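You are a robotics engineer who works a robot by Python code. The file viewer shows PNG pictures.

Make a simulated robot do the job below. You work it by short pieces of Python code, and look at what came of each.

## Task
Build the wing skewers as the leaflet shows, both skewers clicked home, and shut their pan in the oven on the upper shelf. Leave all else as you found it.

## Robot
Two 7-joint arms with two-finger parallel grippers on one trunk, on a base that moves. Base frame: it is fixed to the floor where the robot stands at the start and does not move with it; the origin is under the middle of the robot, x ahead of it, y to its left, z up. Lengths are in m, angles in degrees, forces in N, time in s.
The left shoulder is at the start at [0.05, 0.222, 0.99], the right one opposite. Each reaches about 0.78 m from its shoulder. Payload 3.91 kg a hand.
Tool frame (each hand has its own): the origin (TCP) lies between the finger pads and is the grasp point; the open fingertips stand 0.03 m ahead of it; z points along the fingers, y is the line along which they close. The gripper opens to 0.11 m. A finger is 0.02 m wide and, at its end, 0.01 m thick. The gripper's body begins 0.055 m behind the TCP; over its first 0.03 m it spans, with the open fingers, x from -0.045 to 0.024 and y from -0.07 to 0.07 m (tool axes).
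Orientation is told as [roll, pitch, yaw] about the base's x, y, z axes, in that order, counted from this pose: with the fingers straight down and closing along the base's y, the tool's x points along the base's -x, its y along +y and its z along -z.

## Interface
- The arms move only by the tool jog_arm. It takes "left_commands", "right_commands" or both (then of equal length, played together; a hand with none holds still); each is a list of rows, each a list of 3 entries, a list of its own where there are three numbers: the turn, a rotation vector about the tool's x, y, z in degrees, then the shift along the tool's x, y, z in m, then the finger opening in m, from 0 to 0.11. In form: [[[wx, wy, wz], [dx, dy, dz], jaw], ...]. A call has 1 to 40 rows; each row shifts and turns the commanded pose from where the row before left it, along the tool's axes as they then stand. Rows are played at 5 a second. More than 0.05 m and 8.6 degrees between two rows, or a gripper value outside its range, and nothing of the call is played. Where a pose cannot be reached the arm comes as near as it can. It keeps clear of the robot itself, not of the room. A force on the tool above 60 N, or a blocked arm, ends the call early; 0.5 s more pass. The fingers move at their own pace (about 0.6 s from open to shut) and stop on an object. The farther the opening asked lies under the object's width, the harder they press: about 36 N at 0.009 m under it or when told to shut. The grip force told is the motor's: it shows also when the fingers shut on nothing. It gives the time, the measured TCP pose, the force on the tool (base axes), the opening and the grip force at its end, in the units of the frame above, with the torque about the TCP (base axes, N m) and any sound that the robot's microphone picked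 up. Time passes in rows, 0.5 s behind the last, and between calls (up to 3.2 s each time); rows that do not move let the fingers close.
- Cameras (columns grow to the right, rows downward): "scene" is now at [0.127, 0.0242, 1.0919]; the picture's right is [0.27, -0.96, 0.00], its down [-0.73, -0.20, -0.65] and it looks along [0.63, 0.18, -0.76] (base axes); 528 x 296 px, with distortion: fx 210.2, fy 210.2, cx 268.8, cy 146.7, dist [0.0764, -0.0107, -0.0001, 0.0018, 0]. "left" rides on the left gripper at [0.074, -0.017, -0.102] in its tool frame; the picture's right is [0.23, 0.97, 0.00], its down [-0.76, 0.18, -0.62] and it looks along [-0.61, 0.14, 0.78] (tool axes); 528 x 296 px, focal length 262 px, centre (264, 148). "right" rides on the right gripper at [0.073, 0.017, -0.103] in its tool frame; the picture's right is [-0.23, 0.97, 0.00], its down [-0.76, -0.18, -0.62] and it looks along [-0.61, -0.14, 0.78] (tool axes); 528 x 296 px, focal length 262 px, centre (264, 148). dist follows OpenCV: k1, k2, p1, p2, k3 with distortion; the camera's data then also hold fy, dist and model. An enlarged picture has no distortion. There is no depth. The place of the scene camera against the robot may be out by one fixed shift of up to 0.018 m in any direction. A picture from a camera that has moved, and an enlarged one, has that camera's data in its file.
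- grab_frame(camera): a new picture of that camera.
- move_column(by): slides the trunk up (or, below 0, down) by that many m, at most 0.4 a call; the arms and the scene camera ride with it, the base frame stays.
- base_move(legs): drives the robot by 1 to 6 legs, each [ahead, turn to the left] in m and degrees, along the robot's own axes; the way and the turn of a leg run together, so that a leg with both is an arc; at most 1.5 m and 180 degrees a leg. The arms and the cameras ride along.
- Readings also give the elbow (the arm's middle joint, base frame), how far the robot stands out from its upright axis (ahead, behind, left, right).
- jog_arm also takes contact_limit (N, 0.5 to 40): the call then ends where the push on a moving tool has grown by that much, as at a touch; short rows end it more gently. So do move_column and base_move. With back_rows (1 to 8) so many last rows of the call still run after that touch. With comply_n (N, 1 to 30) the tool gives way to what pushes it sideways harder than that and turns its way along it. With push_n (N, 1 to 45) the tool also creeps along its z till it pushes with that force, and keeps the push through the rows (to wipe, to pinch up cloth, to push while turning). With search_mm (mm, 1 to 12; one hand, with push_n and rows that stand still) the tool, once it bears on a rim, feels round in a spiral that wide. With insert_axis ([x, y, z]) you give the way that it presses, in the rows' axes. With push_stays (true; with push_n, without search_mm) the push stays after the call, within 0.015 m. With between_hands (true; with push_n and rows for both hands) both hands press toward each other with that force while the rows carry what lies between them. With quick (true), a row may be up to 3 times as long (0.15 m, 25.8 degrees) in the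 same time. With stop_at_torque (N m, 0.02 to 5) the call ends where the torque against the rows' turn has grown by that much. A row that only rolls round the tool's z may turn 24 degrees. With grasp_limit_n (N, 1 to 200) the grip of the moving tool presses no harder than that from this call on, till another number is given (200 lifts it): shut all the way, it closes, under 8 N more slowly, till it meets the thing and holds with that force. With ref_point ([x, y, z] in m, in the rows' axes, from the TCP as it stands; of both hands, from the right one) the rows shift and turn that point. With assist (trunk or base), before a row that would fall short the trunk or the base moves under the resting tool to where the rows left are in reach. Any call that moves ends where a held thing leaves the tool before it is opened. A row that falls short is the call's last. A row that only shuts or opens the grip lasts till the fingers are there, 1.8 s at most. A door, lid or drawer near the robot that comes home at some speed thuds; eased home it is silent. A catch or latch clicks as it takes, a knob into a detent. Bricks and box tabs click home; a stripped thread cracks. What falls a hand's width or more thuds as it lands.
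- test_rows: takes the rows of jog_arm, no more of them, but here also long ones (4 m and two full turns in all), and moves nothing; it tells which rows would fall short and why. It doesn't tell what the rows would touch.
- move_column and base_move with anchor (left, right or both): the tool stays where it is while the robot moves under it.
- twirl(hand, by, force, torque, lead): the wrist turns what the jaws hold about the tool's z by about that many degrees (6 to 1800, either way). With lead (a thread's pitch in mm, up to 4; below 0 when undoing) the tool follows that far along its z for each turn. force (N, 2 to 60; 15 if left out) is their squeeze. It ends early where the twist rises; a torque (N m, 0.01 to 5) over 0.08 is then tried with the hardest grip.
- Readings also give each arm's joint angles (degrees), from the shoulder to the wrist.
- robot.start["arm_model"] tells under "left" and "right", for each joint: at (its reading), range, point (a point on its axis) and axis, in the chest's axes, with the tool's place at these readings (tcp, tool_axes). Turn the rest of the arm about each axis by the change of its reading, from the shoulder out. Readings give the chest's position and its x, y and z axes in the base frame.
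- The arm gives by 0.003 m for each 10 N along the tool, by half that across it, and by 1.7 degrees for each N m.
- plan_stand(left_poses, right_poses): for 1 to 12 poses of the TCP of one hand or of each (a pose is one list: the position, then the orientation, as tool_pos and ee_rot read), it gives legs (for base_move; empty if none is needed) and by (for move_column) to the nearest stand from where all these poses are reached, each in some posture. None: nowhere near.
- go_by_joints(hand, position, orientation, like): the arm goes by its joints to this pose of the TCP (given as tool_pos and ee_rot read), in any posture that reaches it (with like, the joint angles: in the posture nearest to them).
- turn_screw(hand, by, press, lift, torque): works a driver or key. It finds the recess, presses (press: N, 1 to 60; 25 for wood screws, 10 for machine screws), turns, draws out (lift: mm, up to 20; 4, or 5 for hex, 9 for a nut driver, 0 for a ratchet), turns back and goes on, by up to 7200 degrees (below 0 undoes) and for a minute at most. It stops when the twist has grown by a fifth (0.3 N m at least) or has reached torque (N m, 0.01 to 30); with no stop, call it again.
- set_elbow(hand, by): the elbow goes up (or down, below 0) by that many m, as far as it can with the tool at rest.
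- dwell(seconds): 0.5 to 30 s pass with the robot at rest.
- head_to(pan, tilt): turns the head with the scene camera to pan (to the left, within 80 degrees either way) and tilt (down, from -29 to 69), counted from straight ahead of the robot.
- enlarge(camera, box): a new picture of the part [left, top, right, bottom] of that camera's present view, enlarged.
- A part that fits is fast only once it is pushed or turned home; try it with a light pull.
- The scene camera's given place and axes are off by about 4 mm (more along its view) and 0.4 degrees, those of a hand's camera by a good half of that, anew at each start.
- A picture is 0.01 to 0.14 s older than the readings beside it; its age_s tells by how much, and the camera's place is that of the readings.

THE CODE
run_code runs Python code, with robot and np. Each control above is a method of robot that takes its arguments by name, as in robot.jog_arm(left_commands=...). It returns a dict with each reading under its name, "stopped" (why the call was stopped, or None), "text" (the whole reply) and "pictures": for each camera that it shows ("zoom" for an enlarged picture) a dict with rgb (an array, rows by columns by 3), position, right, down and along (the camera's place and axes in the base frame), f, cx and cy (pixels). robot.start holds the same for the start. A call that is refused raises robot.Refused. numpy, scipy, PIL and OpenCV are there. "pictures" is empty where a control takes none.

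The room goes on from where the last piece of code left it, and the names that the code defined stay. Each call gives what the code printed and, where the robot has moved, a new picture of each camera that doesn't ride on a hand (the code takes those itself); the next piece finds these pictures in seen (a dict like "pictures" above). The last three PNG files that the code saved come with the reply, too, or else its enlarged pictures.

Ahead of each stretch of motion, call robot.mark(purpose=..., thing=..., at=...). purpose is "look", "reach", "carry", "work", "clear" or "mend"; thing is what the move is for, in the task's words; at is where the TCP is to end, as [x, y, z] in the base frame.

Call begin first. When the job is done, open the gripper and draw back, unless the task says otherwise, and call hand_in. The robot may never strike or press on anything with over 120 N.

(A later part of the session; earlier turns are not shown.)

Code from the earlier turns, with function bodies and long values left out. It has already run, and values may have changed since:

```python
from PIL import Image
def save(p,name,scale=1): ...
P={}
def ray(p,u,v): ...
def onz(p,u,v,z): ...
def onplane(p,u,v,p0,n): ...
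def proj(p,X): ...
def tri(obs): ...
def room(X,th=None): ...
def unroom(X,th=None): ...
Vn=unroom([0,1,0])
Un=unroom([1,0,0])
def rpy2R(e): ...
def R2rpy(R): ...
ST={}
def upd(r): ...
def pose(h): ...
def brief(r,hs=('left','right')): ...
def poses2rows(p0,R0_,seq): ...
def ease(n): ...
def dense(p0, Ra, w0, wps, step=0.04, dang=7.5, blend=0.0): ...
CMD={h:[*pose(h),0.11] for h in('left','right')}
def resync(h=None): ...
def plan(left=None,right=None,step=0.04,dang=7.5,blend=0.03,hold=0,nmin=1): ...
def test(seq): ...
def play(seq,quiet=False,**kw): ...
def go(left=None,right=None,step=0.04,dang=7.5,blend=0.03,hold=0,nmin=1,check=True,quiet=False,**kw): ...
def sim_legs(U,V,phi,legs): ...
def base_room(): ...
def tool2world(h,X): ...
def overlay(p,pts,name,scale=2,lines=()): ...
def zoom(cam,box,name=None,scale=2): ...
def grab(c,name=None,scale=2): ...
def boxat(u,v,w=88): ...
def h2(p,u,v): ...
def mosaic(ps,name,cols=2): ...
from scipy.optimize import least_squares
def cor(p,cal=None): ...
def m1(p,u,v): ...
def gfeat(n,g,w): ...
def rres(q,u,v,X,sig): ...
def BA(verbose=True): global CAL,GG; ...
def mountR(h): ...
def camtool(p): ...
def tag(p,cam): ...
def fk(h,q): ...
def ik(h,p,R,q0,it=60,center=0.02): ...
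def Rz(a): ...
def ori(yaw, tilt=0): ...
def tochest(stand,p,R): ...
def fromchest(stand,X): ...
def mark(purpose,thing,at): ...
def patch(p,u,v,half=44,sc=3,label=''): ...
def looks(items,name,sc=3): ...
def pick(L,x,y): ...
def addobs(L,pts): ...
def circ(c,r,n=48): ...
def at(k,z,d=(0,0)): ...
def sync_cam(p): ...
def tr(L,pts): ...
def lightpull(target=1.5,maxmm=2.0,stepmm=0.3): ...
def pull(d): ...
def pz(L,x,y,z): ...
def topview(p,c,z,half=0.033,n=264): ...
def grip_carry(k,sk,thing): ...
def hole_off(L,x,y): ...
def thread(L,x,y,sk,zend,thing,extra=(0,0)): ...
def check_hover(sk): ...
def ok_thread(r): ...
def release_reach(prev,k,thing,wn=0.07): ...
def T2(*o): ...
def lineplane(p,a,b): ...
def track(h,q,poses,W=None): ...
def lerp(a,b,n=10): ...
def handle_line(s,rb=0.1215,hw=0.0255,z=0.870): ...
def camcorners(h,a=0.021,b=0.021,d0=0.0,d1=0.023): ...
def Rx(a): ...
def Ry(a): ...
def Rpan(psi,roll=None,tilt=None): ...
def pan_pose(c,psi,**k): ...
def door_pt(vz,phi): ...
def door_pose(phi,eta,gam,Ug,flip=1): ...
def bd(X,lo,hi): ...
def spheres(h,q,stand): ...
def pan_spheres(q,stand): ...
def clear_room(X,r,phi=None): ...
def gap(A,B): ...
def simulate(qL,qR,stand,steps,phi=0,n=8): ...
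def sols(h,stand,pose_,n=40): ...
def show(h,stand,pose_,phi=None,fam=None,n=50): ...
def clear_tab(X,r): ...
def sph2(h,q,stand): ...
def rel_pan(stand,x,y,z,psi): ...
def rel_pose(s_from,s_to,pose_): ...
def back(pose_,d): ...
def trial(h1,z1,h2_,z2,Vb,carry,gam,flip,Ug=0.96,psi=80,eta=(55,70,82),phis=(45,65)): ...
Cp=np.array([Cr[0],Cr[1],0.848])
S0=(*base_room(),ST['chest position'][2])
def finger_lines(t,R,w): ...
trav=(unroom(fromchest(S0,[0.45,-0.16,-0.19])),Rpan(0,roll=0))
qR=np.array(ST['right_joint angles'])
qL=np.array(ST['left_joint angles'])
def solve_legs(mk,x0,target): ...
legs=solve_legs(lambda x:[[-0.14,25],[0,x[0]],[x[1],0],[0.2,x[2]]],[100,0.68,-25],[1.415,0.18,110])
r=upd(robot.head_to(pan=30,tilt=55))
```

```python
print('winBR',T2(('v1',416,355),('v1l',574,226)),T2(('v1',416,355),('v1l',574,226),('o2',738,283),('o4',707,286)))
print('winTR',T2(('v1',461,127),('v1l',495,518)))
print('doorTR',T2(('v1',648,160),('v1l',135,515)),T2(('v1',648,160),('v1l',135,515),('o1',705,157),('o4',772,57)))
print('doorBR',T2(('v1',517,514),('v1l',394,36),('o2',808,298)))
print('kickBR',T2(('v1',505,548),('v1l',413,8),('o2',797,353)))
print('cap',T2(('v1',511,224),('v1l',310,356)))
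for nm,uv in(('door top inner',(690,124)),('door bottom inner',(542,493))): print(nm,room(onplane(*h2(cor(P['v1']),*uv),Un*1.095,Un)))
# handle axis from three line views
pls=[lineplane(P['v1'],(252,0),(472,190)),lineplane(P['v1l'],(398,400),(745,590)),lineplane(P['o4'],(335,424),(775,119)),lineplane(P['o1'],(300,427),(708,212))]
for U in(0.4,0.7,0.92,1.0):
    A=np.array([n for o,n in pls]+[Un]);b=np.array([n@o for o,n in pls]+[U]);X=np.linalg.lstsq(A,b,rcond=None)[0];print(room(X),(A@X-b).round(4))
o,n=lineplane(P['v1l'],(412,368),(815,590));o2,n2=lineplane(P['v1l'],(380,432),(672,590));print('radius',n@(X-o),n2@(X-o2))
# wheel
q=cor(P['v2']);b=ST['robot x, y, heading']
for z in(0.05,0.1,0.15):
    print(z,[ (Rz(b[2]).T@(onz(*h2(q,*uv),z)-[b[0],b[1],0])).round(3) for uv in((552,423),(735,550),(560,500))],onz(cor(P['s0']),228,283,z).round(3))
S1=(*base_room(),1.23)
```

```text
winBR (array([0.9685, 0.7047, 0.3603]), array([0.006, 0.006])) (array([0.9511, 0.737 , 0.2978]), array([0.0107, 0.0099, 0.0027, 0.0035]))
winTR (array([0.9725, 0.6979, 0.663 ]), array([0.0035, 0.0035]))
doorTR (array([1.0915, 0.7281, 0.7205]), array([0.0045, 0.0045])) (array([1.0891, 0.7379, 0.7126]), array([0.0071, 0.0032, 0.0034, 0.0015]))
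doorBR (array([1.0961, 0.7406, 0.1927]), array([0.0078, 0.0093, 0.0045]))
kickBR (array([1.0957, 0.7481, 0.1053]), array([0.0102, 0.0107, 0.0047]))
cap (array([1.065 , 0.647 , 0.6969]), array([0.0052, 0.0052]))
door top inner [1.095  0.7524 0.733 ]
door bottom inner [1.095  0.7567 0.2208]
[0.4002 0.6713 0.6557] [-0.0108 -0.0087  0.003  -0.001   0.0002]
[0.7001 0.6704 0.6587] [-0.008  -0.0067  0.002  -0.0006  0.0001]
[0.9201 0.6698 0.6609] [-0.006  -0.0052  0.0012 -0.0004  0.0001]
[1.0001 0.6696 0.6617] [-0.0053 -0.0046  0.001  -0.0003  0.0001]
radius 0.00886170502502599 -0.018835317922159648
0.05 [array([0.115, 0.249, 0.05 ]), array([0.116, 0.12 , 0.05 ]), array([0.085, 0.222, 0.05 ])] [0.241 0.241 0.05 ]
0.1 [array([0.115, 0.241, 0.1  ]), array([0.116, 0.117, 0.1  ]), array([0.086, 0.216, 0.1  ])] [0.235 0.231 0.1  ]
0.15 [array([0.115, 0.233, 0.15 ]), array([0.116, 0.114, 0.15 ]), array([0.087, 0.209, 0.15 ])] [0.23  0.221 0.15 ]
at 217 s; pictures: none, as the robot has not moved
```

```python
HB=np.array([0.676,0.655]);HG=np.array([0.755,0.215])
qR=np.array(ST['right_joint angles']);qL=np.array(ST['left_joint angles'])
S2=(*base_room(),0.775);UG=0.90;GAM=20
simulate(qL,qR,S1,[('lower',S2,None,None,None),('pre',None,back(door_pose(0,62,GAM,UG),0.08),None,None),('grip',None,door_pose(0,62,GAM,UG),None,None),
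    ('open1',None,lambda t:door_pose(35*t,62+11*t,GAM,UG),None,35),('open2',None,lambda t:door_pose(35+40*t,73+14*t,GAM,UG),None,75),('open3',None,lambda t:door_pose(75+8*t,87+2*t,GAM,UG),None,83)])
r=upd(robot.move_column(by=-0.40));brief(r);resync();print(r['stands out'])
P['v3']=grab('scene','a.png');P['v3l']=grab('left','b.png')
```

```text
lower {'L': ('knobs', 0.234), 'R': ('cab', 0.149), 'pan': ('cab', 0.071)} arms 0.284 pan-L 0.2
pre {'L': ('knobs', 0.084), 'R': ('cab', 0.149), 'pan': ('cab', 0.071)} arms 0.28 pan-L 0.192
     left [ 77.  58. -73. 102.  35. -53. -43.] err 0.0 elb [0.91 0.18 0.74]
grip {'L': ('knobs', 0.035), 'R': ('cab', 0.149), 'pan': ('cab', 0.071)} arms 0.32 pan-L 0.241
     left [ 76.  47. -75.  80.  35. -43. -48.] err 0.0 elb [0.93 0.23 0.73]
open1 {'L': ('door', 0.047), 'R': ('cab', 0.149), 'pan': ('cab', 0.071)} arms 0.32 pan-L 0.242
     left [ 32.  84. -70. 116. -40. -37.  25.] err 0.0 elb [0.92 0.03 0.74]
open2 {'L': ('door', 0.016), 'R': ('cab', 0.149), 'pan': ('cab', 0.071)} arms 0.32 pan-L 0.303
     left [ 10.  41. -85.  39. -96. -74.  91.] err 0.0 elb [1.02 0.08 0.54]
open3 {'L': ('door', -0.011), 'R': ('cab', 0.149), 'pan': ('cab', 0.071)} arms 0.32 pan-L 0.361
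     left [  11.   21.  -86.    2. -100.  -77.  109.] err 0.037 elb [1.1  0.13 0.49]
t 222.0 stopped: None base [1.1311, -0.8802, 68.0] chest z 0.8292
  left room [1.0295 0.4087 0.6519] rpy [-0.2, 0.0, 67.9] F [0.1 1.1 0.1] T [0.02, -0.03, 0.01] w 0.1102 g 0.0 q [64.0, 61.0, -56.3, 116.3, 83.5, -104.8, 50.8] elb [0.91  0.156 0.773]
  right room [1.4052 0.6219 0.6388] rpy [0.2, -57.8, 55.5] F [ 0.3  0.4 -0.2] T [-0.01, 0.03, -0.02] w 0.0481 g 0.0 q [55.9, 42.3, -75.9, 131.9, 6.2, -100.4, 86.1] elb [1.714 0.528 0.702]
[0.485, 0.293, 0.545, 0.473]
at 222 s; pictures: scene, a.png, b.png
```

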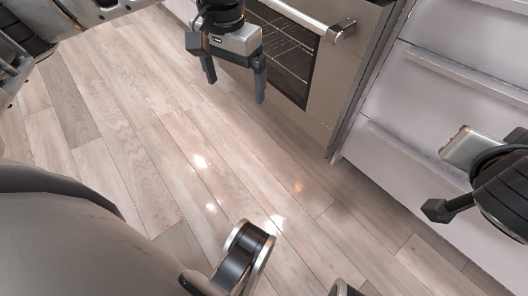

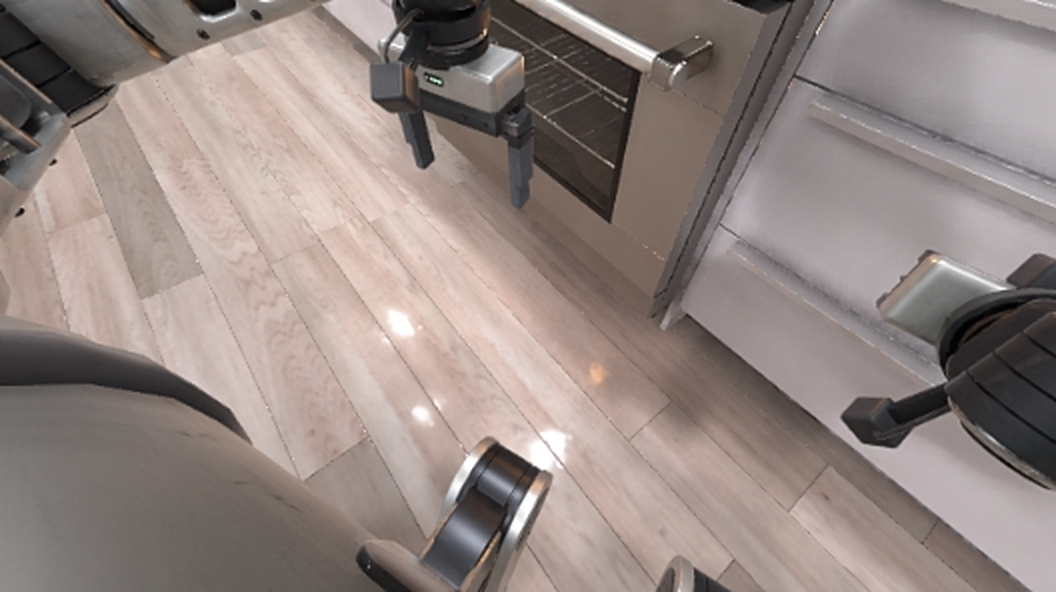

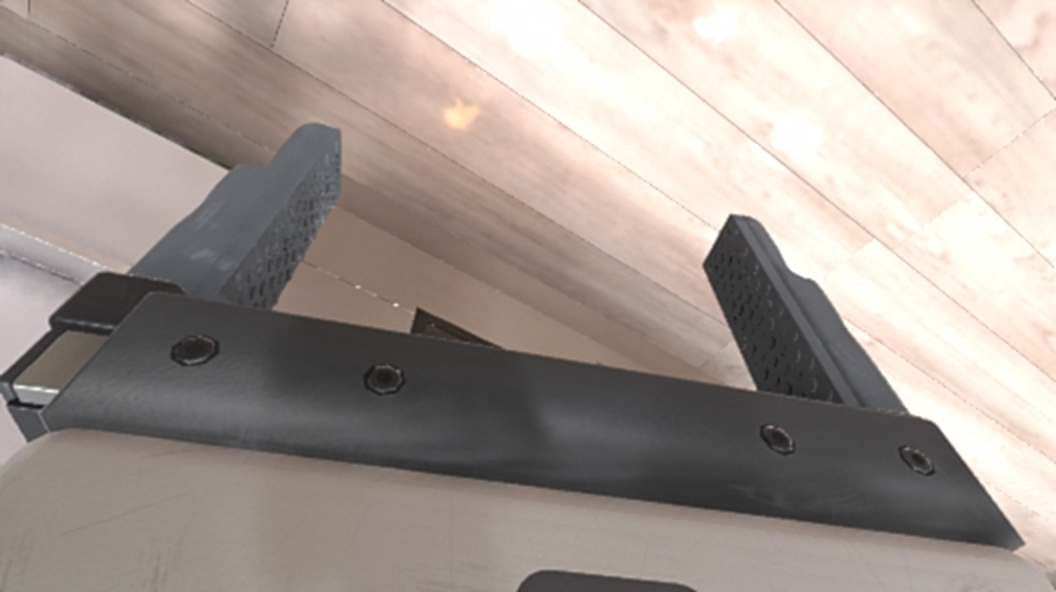

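```python
P['v4']=zoom('scene',[230,0,400,115]);P['v4k']=zoom('scene',[190,205,380,296])
r=upd(robot.move_column(by=-0.06));resync()
pre=back(door_pose(0,62,GAM,UG),0.07)
r=go(left=[(*pre,0.06)],step=0.035,hold=1)
p=grab('left');P['v5l']=p
overlay(cor(p),[],'a.png',lines=[[unroom([U,HB[0],HB[1]]) for U in np.linspace(0.83,1.04,8)]])
P['v5']=grab('scene');overlay(cor(P['v4']),[],'b.png',lines=[[unroom([U,HB[0],HB[1]]) for U in np.linspace(0.83,1.04,8)]]);save(P['v4k'],'c.png',2)
```

```text
t 227.9 stopped: None base [1.1311, -0.8802, 68.0] chest z 0.7699
  left room [0.9245 0.6186 0.6835] rpy [63.0, 9.2, -25.7] F [-0.1  0.4  1. ] T [0.02, 0.04, 0.02] w 0.0609 g 0.1 q [78.4, 57.3, -75.0, 99.8, 35.2, -52.5, -42.7] elb [0.911 0.185 0.744]
  TEXT: ["left joints allow a turn about the tool's z of: [170.0, -300.0]"]
  err left [ 0.8  0.1 -2.4] mm [-0.42  0.16  0.26]
at 228 s; pictures: scene, a.png, b.png, c.png
```

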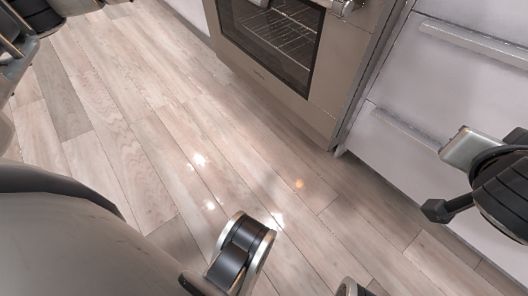

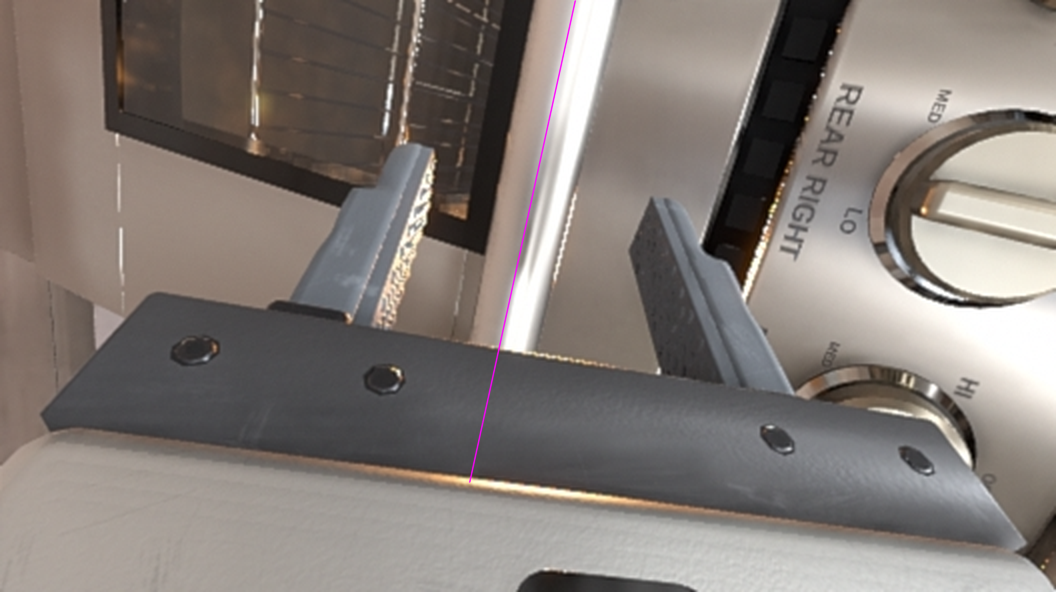

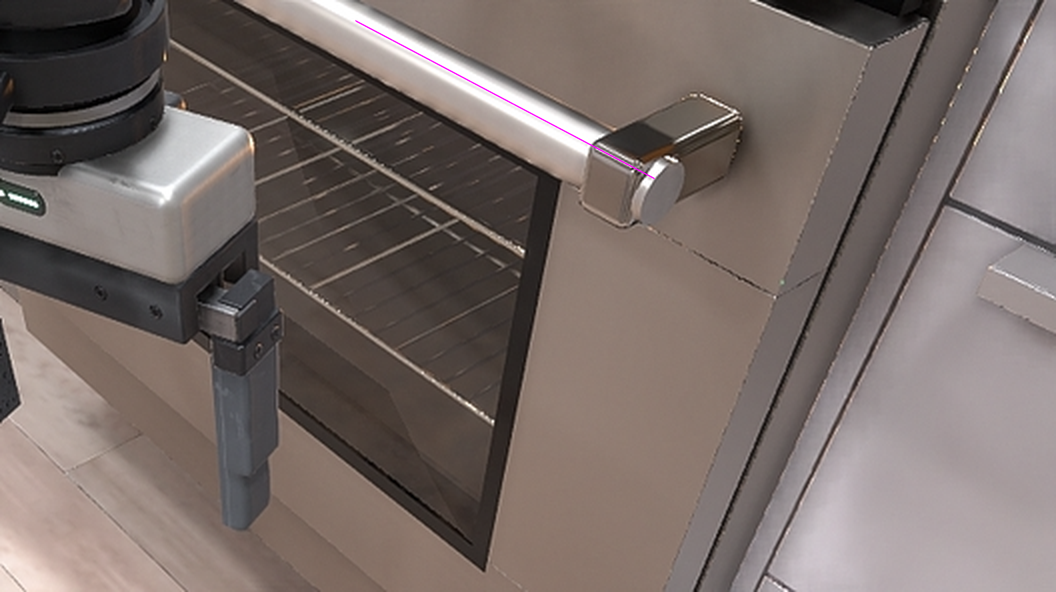

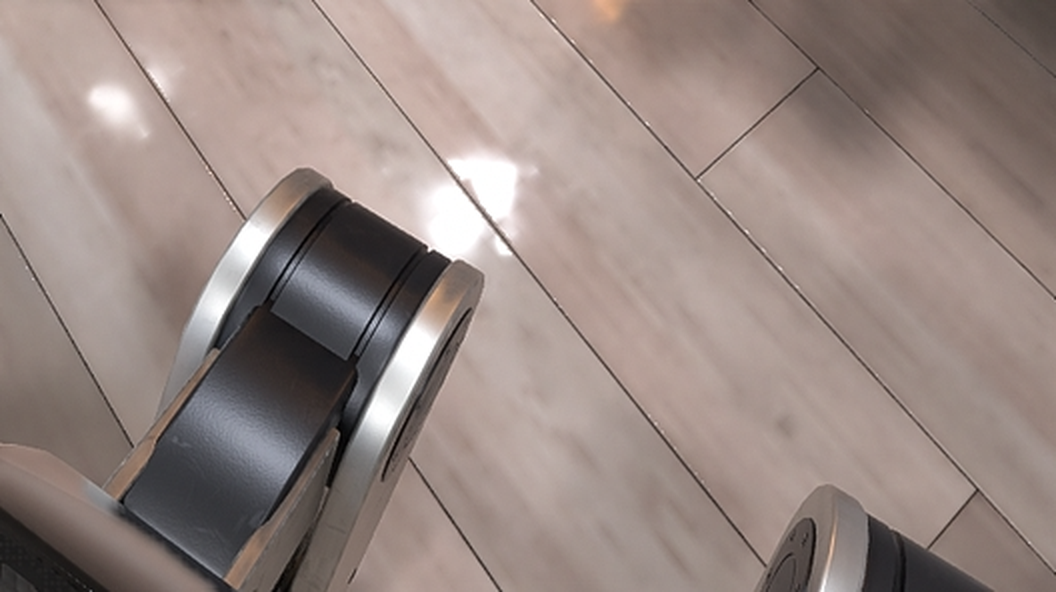

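```python
pls=[lineplane(P['v5l'],(577,0),(503,345)),lineplane(P['v1l'],(396,400),(743,590)),lineplane(P['v4'],(310,8),(590,160))]
A=np.array([n for o,n in pls]+[Un])*np.array([[3],[2],[1],[1]]);b=np.array([n@o for o,n in pls]+[0.92])*[3,2,1,1];X=np.linalg.lstsq(A,b,rcond=None)[0];print(room(X),(A@X-b).round(4))
HB=room(X)[1:];assert np.abs(HB-[0.676,0.655]).max()<0.01
g=door_pose(0,62,GAM,UG)
r=go(left=[(*g,0.05)],step=0.02,hold=1)
r=go(left=[(*g,0.0)],hold=3,grasp_limit_n=22);print(r.get('left_mean force'))
assert 0.02<r['left_width']<0.035
def eta_of(phi): return 62+phi/3
def door_seq(p0,p1,dphi=2.0,hold=3,w=0.0):
    n=max(int(abs(p1-p0)/dphi/0.75),2);s=[(*door_pose(p0+(p1-p0)*t,eta_of(p0+(p1-p0)*t),GAM,UG),w) for t in ease(n)];return {'left':s+[s[-1]]*hold}
mark("work","oven door, pulled open",door_pose(20,eta_of(20),GAM,UG)[0])
sq=door_seq(0,20);print(test(sq))
r=play(sq);print(room(r['left_mean force']))
P['d20']=grab('scene','a.png');P['d20l']=grab('left','b.png');P['d20z']=zoom('scene',[230,60,400,170],'c.png')
```

```text
[0.9199 0.6802 0.6543] [ 0.0017 -0.001  -0.0071 -0.0001]
t 229.3 stopped: None base [1.1311, -0.8802, 68.0] chest z 0.7699
  left room [0.9012 0.6796 0.6552] rpy [63.4, 9.5, -25.7] F [0.5 0.3 0.9] T [0.03, 0.03, -0.02] w 0.0511 g 0.0 q [77.1, 46.4, -76.0, 80.3, 34.6, -43.7, -47.5] elb [0.932 0.238 0.727]
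  TEXT: ["left joints allow a turn about the tool's z of: [180.0, -310.0]"]
  err left [ 0.5 -1.2  0.9] mm [0.07 0.26 0.19]
t 231.2 stopped: None base [1.1311, -0.8802, 68.0] chest z 0.7699
  left room [0.901  0.6798 0.6553] rpy [63.4, 9.4, -25.6] F [-0.2  1.5  0.7] T [0.0, -0.01, 0.06] w 0.0275 g 21.7 q [77.1, 46.4, -75.9, 80.2, 34.6, -43.6, -47.5] elb [0.932 0.238 0.727]
  TEXT: ["left joints allow a turn about the tool's z of: [180.0, -310.0]"]
  err left [ 0.4 -0.9  1. ] mm [0.02 0.17 0.29]
[0.05, 0.2, 0.15]
every row is in reach
t 234.5 stopped: None base [1.1311, -0.8802, 68.0] chest z 0.77
  left room [0.9017 0.5362 0.6073] rpy [70.2, 6.9, -25.0] F [2.1 1.  8.5] T [0.06, -0.33, -0.03] w 0.0276 g 21.7 q [55.3, 73.4, -69.6, 111.8, 7.4, -37.6, -19.0] elb [0.906 0.091 0.719]
  TEXT: ["left joints allow a turn about the tool's z of: [190.0, -290.0]"]
  err left [2.4 0.1 5.1] mm [ 0.21 -0.37 -0.07]
[2.1305 1.3167 8.34  ]
at 235 s; pictures: scene, a.png, b.png, c.png
```

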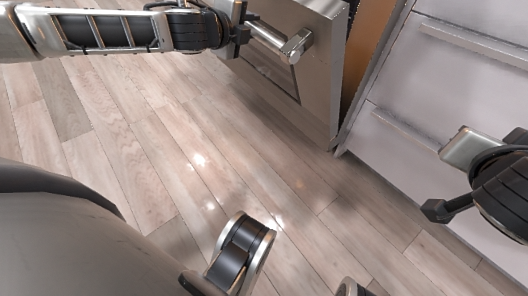

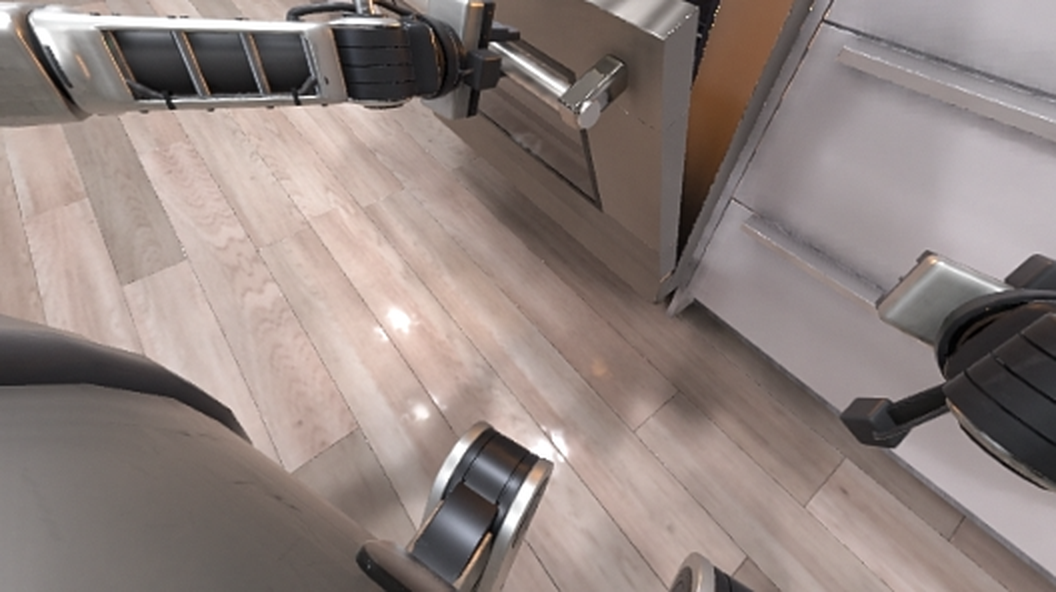

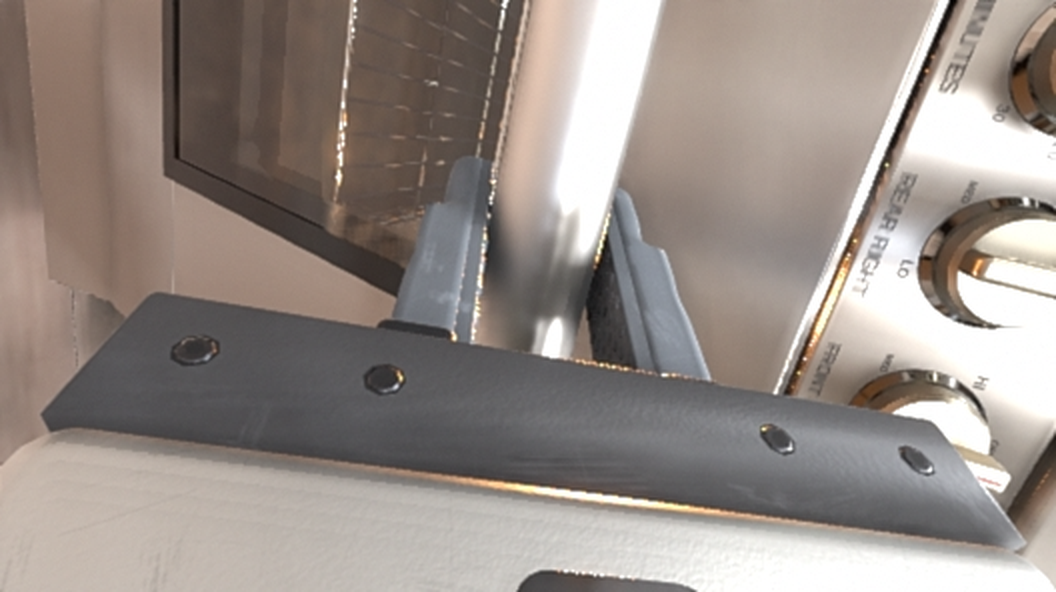

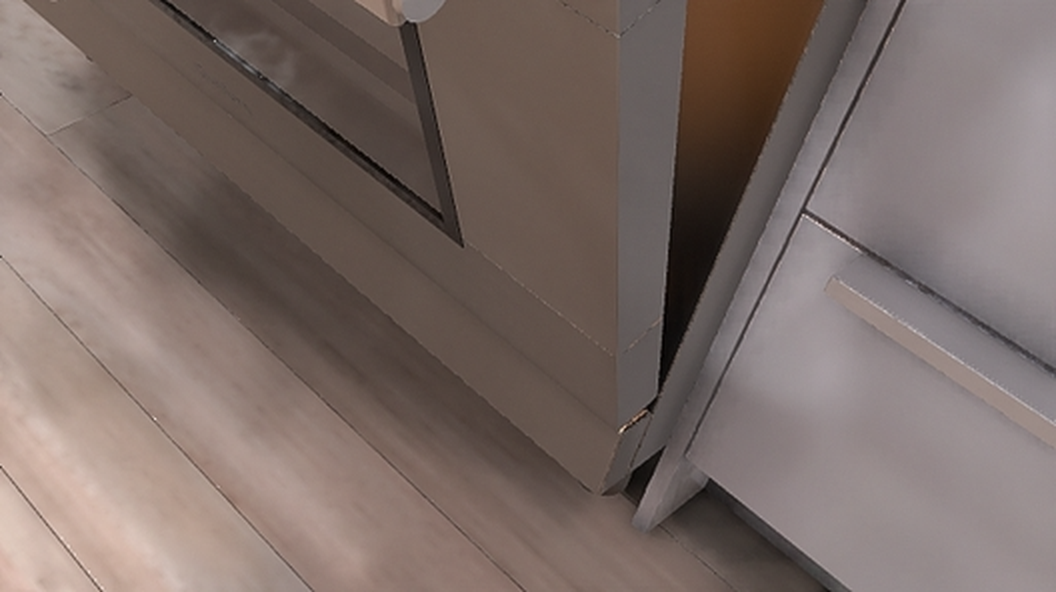

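```python
def side(k,u,v,U=1.088): return room(onplane(*h2(cor(P[k]),u,v),Un*U,Un))[1:]
closed=np.array([side('v4',871,48),side('v4',775,296),side('v4',660,192,1.045),side('v4',486,571,0.953),side('v4',928,21)])
opened=np.array([side('d20',665,40),side('d20z',620,37),side('d20',590,114,1.045),side('d20z',463,248,0.953),side('d20',697,8)])
print(closed,opened,side('d20z',619,432),side('d20z',657,398),side('v1',517,514),sep='\n')
def rot2(d,a): return np.stack([d[...,0]*np.cos(a)-d[...,1]*np.sin(a),d[...,0]*np.sin(a)+d[...,1]*np.cos(a)],-1)
s=least_squares(lambda x:np.r_[(x[:2]+rot2(closed-x[:2],x[2])-opened).ravel(),2*(x[:2]+rot2(np.array([0.680,0.655])-x[:2],x[2])-[0.5362,0.6073])],[0.75,0.21,0.35]);print(s.x[:2],np.degrees(s.x[2]),s.fun.round(4))
```

```text
[[0.7343 0.7087]
 [0.733  0.5974]
 [0.677  0.6499]
 [0.7214 0.3077]
 [0.7743 0.7089]]
[[0.5752 0.6735]
 [0.6099 0.5676]
 [0.5352 0.5996]
 [0.6912 0.2958]
 [0.6098 0.6887]]
[0.7399 0.1837]
[0.7774 0.1947]
[0.7395 0.1864]
[0.751  0.2119] 19.268209805537037 [-0.0039  0.0018 -0.0031  0.0022  0.0014  0.0014  0.0002 -0.0032 -0.0008  0.0001  0.0031 -0.0011]
at 235 s; pictures: none, as the robot has not moved
```

```python
HG=np.array([0.747,0.208])
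mark("work","oven door, pulled open",door_pose(50,eta_of(50),GAM,UG)[0])
sq=door_seq(19.5,50,dphi=2.5);print(test(sq))
r=play(sq);F=room(r['left_mean force']);print(F)
def door_state():
    X=room(pose('left')[0])[1:]-HG;a=np.degrees(np.arctan2(-X[0],X[1])-np.arctan2(-(HB-HG)[0],(HB-HG)[1]));u=X/np.linalg.norm(X);F=room(ST['left_mean force'])[1:]
    print('phi',round(a,1),'radius',round(np.linalg.norm(X),4),'of',round(np.linalg.norm(HB-HG),4),'radial F',round(F@u,1),'closing F',round(F@[u[1],-u[0]],1))
door_state()
P['d50']=grab('scene','a.png');P['d50l']=grab('left','b.png')
```

```text
every row is in reach
t 238.4 stopped: None base [1.1311, -0.8802, 68.0] chest z 0.7699
  left room [0.9029 0.3626 0.4467] rpy [80.1, 3.4, -24.2] F [ 9.5 -3.2  8.2] T [0.16, -0.36, -0.09] w 0.0276 g 21.6 q [18.4, 82.0, -79.4, 107.4, -73.9, -54.0, 55.8] elb [0.919 0.025 0.713]
  TEXT: ["left joints allow a turn about the tool's z of: [220.0, -110.0]"]
  err left [ 2.4 -1.7  3. ] mm [ 0.51 -0.73 -0.19]
[ 8.5814 -3.6534  7.96  ]
phi 49.6 radius 0.4525 of 0.4513 radial F 7.3 closing F 4.8
at 238 s; pictures: scene, a.png, b.png
```

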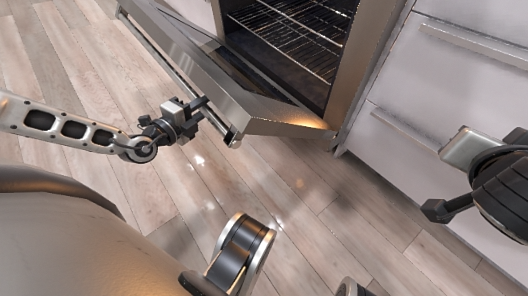

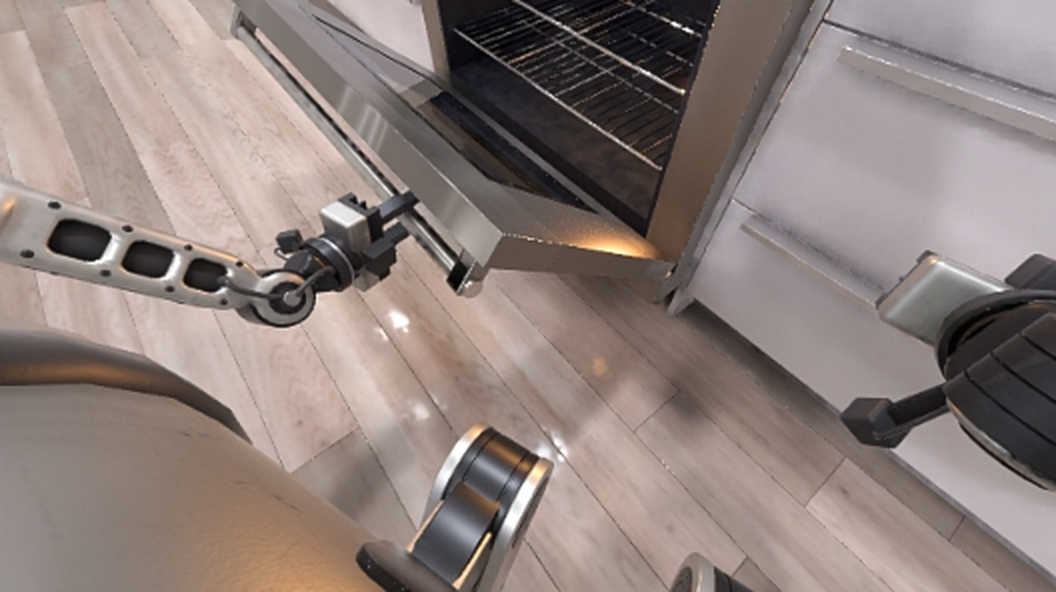

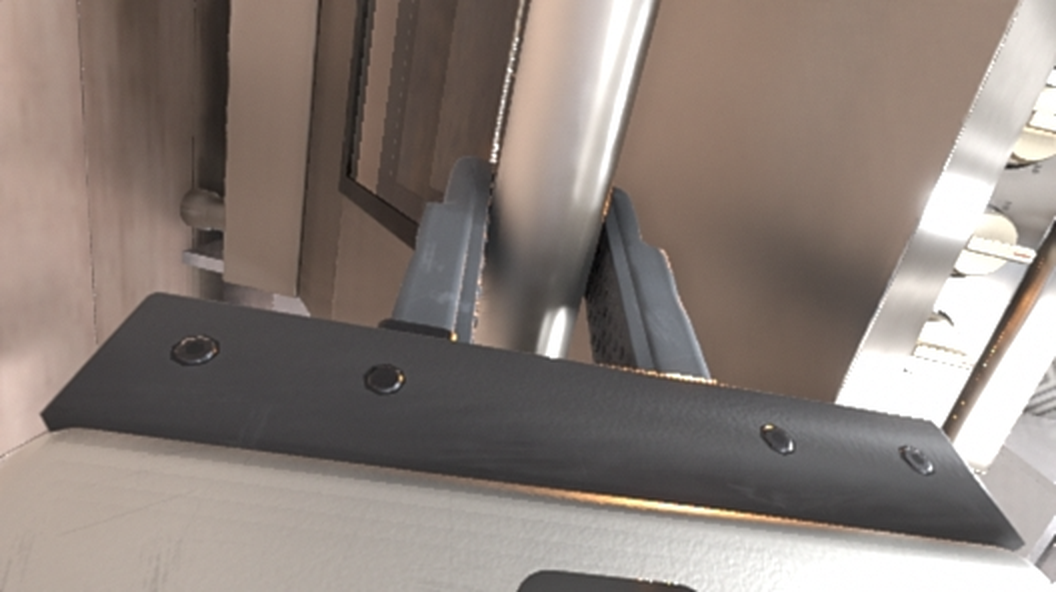

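```python
UG=0.904;HB=HB+np.array([-0.0004,0.0025])
mark("work","oven door, pulled open",door_pose(72,eta_of(72),GAM,UG)[0])
sq=door_seq(50,72,dphi=2.2,hold=0);sq['left']+=[(*door_pose(71.7,eta_of(72),GAM,UG),0.0)]*4;print(test(sq))
r=play(sq);door_state()
r=go(left=[(CMD['left'][0],CMD['left'][1],0.04)],hold=5);door_state()
P['d72']=grab('scene','a.png');P['d72l']=grab('left','b.png');zoom('scene',[130,90,270,175],'c.png');
```

```text
every row is in reach
t 241.9 stopped: None base [1.1311, -0.8802, 68.0] chest z 0.7695
  left room [0.9029 0.2991 0.2847] rpy [86.2, 1.4, -23.8] F [-0.7 -0.8  0.1] T [0.12, -0.3, -0.02] w 0.0276 g 22.0 q [11.0, 53.1, -89.6, 60.2, -90.2, -74.9, 81.7] elb [0.977 0.067 0.578]
  TEXT: ["left joints allow a turn about the tool's z of: [250.0, -90.0]"]
  err left [-1.3  0.2 -0.4] mm [-0.02  0.05 -0.05]
phi 71.8 radius 0.4545 of 0.4538 radial F 1.0 closing F 0.0
t 243.5 stopped: None base [1.1311, -0.8802, 68.0] chest z 0.7696
  left room [0.9027 0.2993 0.2848] rpy [86.2, 1.4, -23.8] F [-0.3 -0.1 -0.7] T [0.0, -0.01, -0.03] w 0.0399 g 0.1 q [11.0, 53.1, -89.5, 60.1, -90.2, -74.8, 81.7] elb [0.977 0.067 0.578]
  TEXT: ["left joints allow a turn about the tool's z of: [250.0, -90.0]"]
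  err left [-1.3  0.5 -0.3] mm [-0.02  0.05 -0.05]
phi 71.7 radius 0.4543 of 0.4538 radial F -0.0 closing F -0.2
at 244 s; pictures: scene, a.png, b.png, c.png
```

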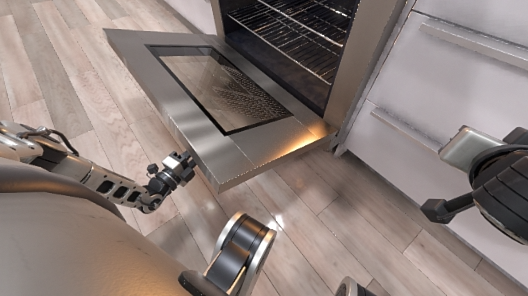

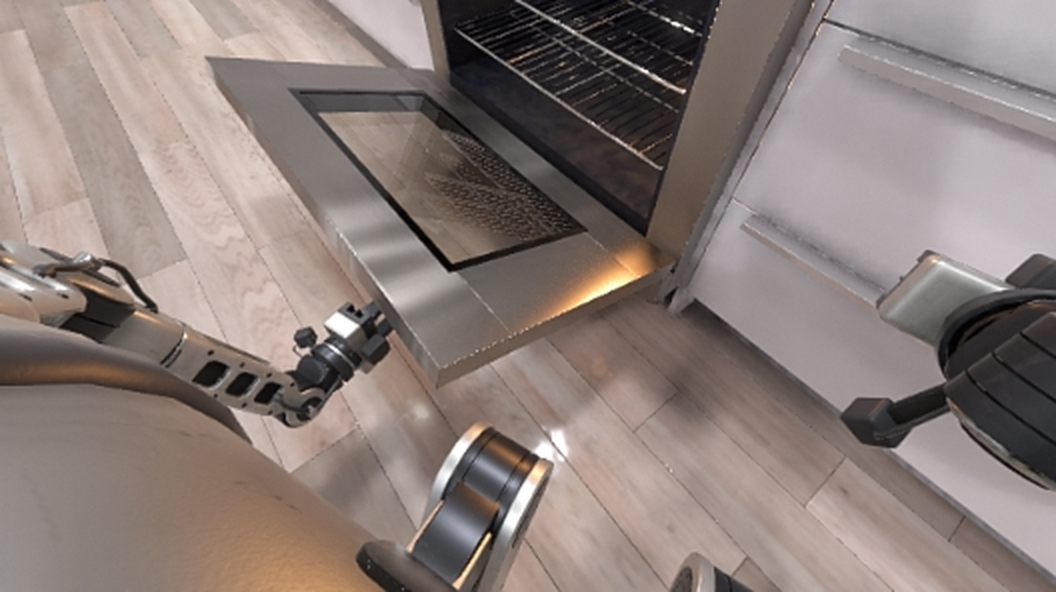

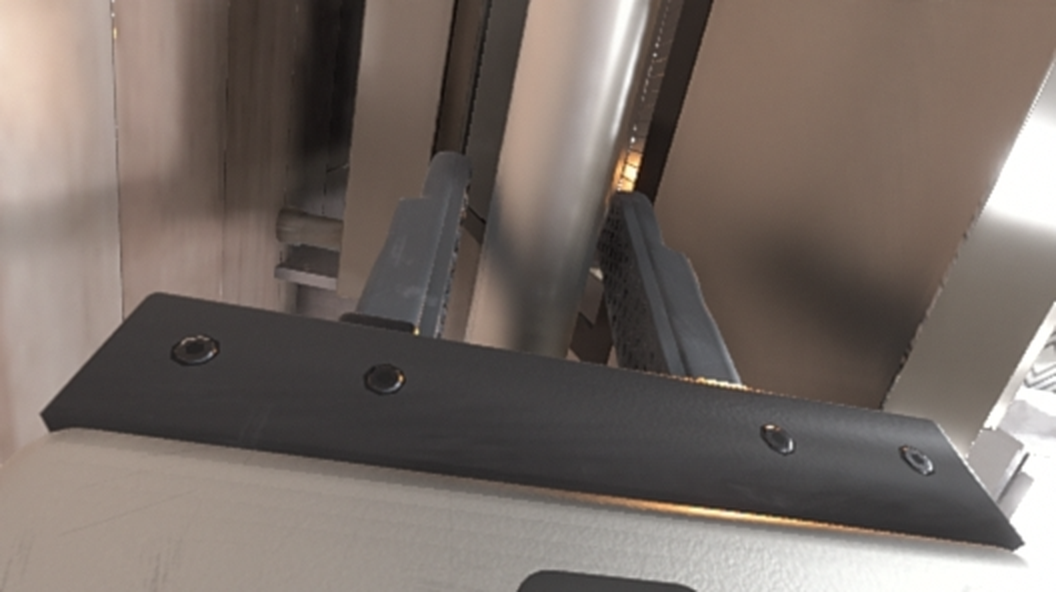

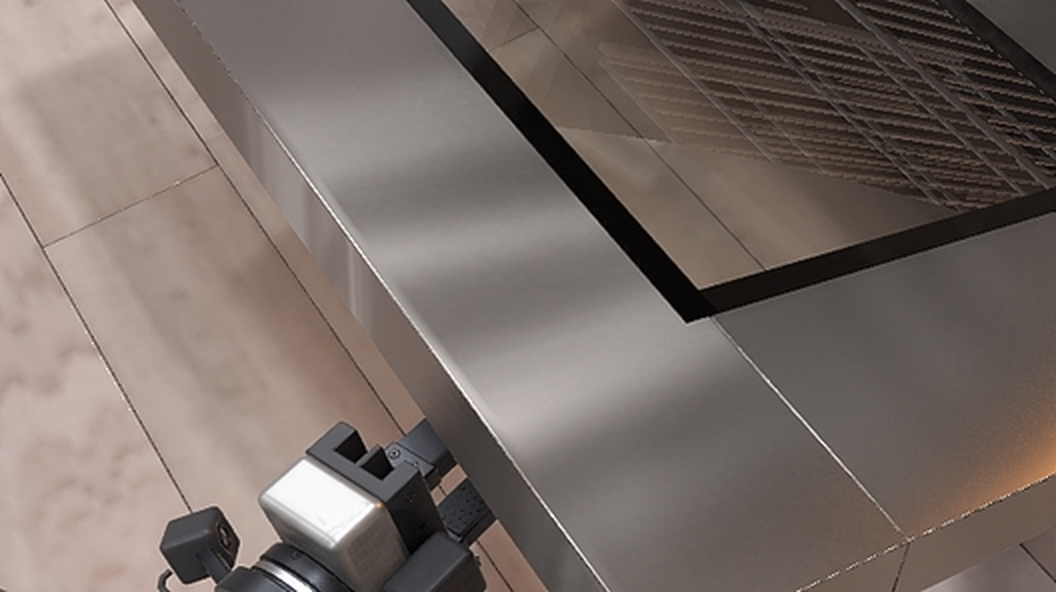

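```python
P['c0']=zoom('scene',[205,0,385,120])
mark("look","upper shelf",pose('left')[0])
r=upd(robot.head_to(pan=20,tilt=28))
P['c1']=grab('scene');q=cor(P['c1']);u,v=proj(q,unroom([0.68,0.80,0.5]));print(u,v)
P['c2']=zoom('scene',boxat(u,v,230),'a.png');P['c3']=zoom('scene',boxat(u-10,v-15,120),'b.png');P['c1r']=grab('right','c.png')
```

```text
240.79790203861356 140.00473075698267
at 245 s; pictures: scene, a.png, b.png, c.png
```

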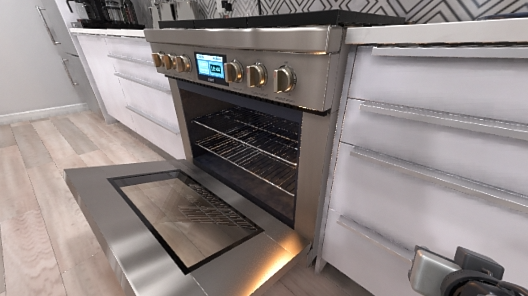

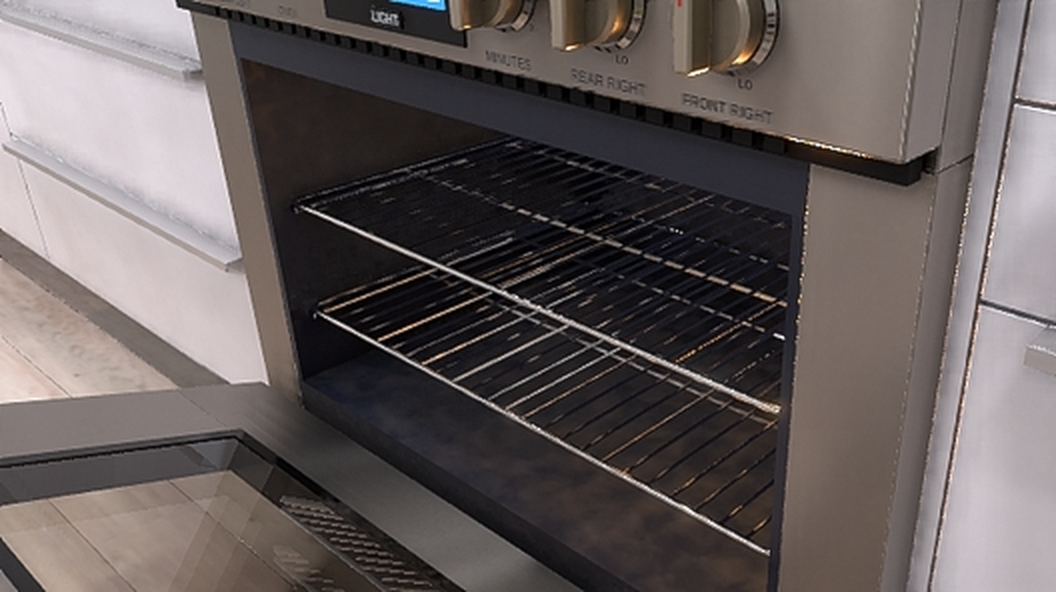

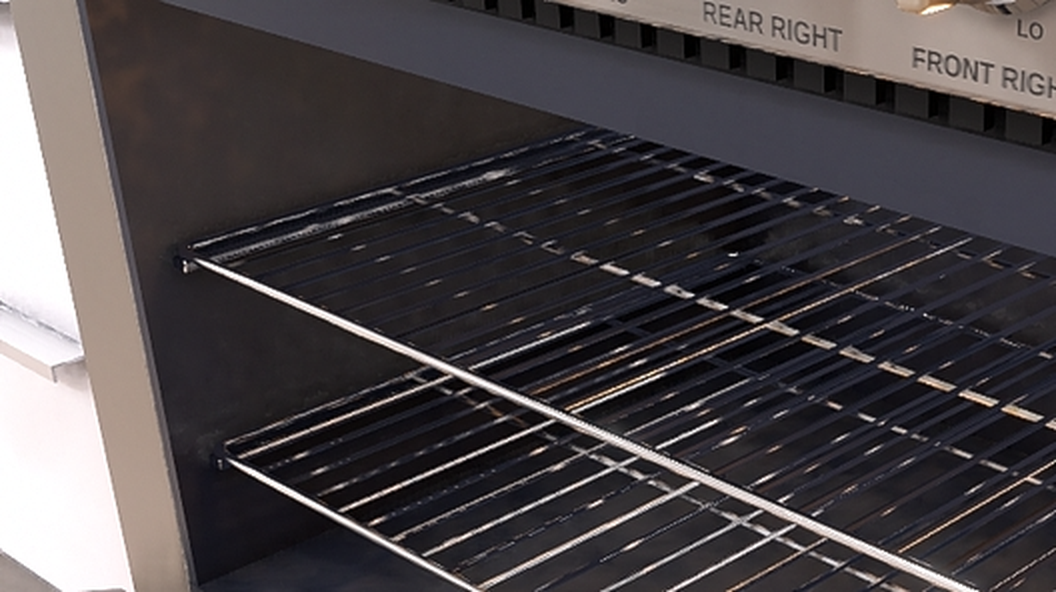

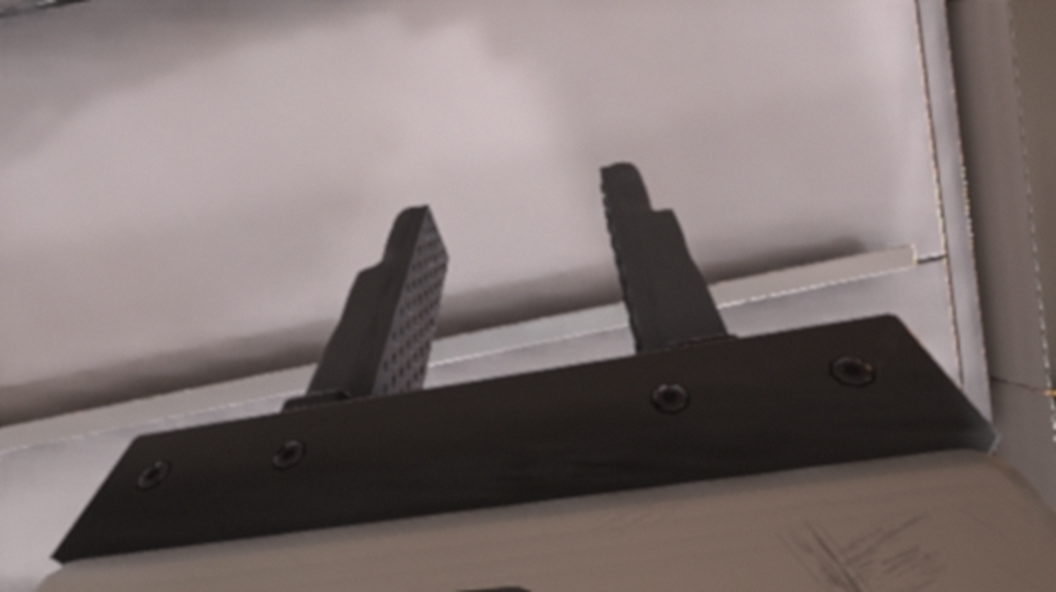

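```python
def front(k,u,v,V): return room(onplane(*h2(cor(P[k]),u,v),Vn*V,Vn))
for V in(0.775,0.785):
    print(V,'TL',front('c2',240,58,V),'TR',front('c2',792,215,V),'BL',front('c2',303,383,V),'side top',front('c2',938,174,V),'left outer',front('c2',192,12,V))
def line3(pls,w=None):
    for U in(0.4,0.65,0.9):
        A=np.array([n for o,n in pls]+[Un]);b=np.array([n@o for o,n in pls]+[U]);X=np.linalg.lstsq(A,b,rcond=None)[0];print('  ',room(X),(A@X-b).round(4))
print('upper');line3([lineplane(P['c2'],(302,208),(778,411)),lineplane(P['o2'],(175,385),(660,110)),lineplane(P['v4'],(172,43),(522,253)),lineplane(P['v5l'],(421,0),(404,140)),lineplane(P['d20l'],(506,0),(482,150))])
print('lower');line3([lineplane(P['c2'],(320,314),(768,552)),lineplane(P['o2'],(218,512),(600,265)),lineplane(P['o5'],(326,445),(665,178)),lineplane(P['v5l'],(259,0),(255,120)),lineplane(P['d20l'],(354,0),(339,180)),lineplane(P['v1l'],(562,390),(925,590))])
print(side('c2',298,206,0.305),side('c2',316,313,0.305),side('c2',512,138,0.305))
# knees
b=ST['robot x, y, heading']
for z in(0.2,0.25,0.3,0.35,0.4):
    print(z,[(Rz(b[2]).T@(onz(*h2(cor(P['d72']),*uv),z)-[b[0],b[1],0])).round(3) for uv in((476,423),(553,461),(688,553))])
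Image.fromarray((255*(P['c3']['rgb']/255.)**0.55).astype(np.uint8)).resize((1056,592),Image.LANCZOS).save('a.png')
Image.fromarray((255*(P['c0']['rgb']/255.)**0.55).astype(np.uint8)).resize((1056,592),Image.LANCZOS).save('b.png')
```

```text
0.775 TL [0.2564 0.775  0.6641] TR [0.9943 0.775  0.6679] BL [0.2564 0.775  0.2454] side top [1.0919 0.775  0.718 ] left outer [0.16   0.775  0.7024]
0.785 TL [0.2354 0.785  0.6594] TR [0.9877 0.785  0.6633] BL [0.2354 0.785  0.2325] side top [1.0872 0.785  0.7144] left outer [0.1371 0.785  0.6985]
upper
   [0.4    0.8454 0.4586] [-0.0022  0.0005 -0.0011  0.0026  0.0001 -0.    ]
   [0.6499 0.8397 0.4668] [-0.0031  0.0015 -0.0028  0.004   0.0004 -0.0001]
   [0.8999 0.8339 0.4751] [-0.004   0.0024 -0.0045  0.0054  0.0007 -0.0001]
lower
   [0.4    0.8056 0.351 ] [-0.0057  0.0045  0.0013 -0.002   0.0017 -0.0002  0.    ]
   [0.65   0.8078 0.3541] [-0.0067  0.0029  0.0016 -0.0007  0.0025 -0.0004 -0.    ]
   [0.9    0.81   0.3572] [-0.0077  0.0014  0.0019  0.0007  0.0033 -0.0005 -0.    ]
[0.7868 0.4991] [0.7852 0.3602] [1.114  0.5068]
0.2 [array([0.255, 0.243, 0.2  ]), array([0.266, 0.112, 0.2  ]), array([ 0.258, -0.092,  0.2  ])]
0.25 [array([0.244, 0.228, 0.25 ]), array([0.255, 0.107, 0.25 ]), array([ 0.247, -0.082,  0.25 ])]
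0.3 [array([0.234, 0.213, 0.3  ]), array([0.243, 0.102, 0.3  ]), array([ 0.236, -0.071,  0.3  ])]
0.35 [array([0.223, 0.198, 0.35 ]), array([0.232, 0.097, 0.35 ]), array([ 0.226, -0.06 ,  0.35 ])]
0.4 [array([0.213, 0.184, 0.4  ]), array([0.221, 0.092, 0.4  ]), array([ 0.215, -0.05 ,  0.4  ])]
at 245 s; pictures: a.png, b.png
```

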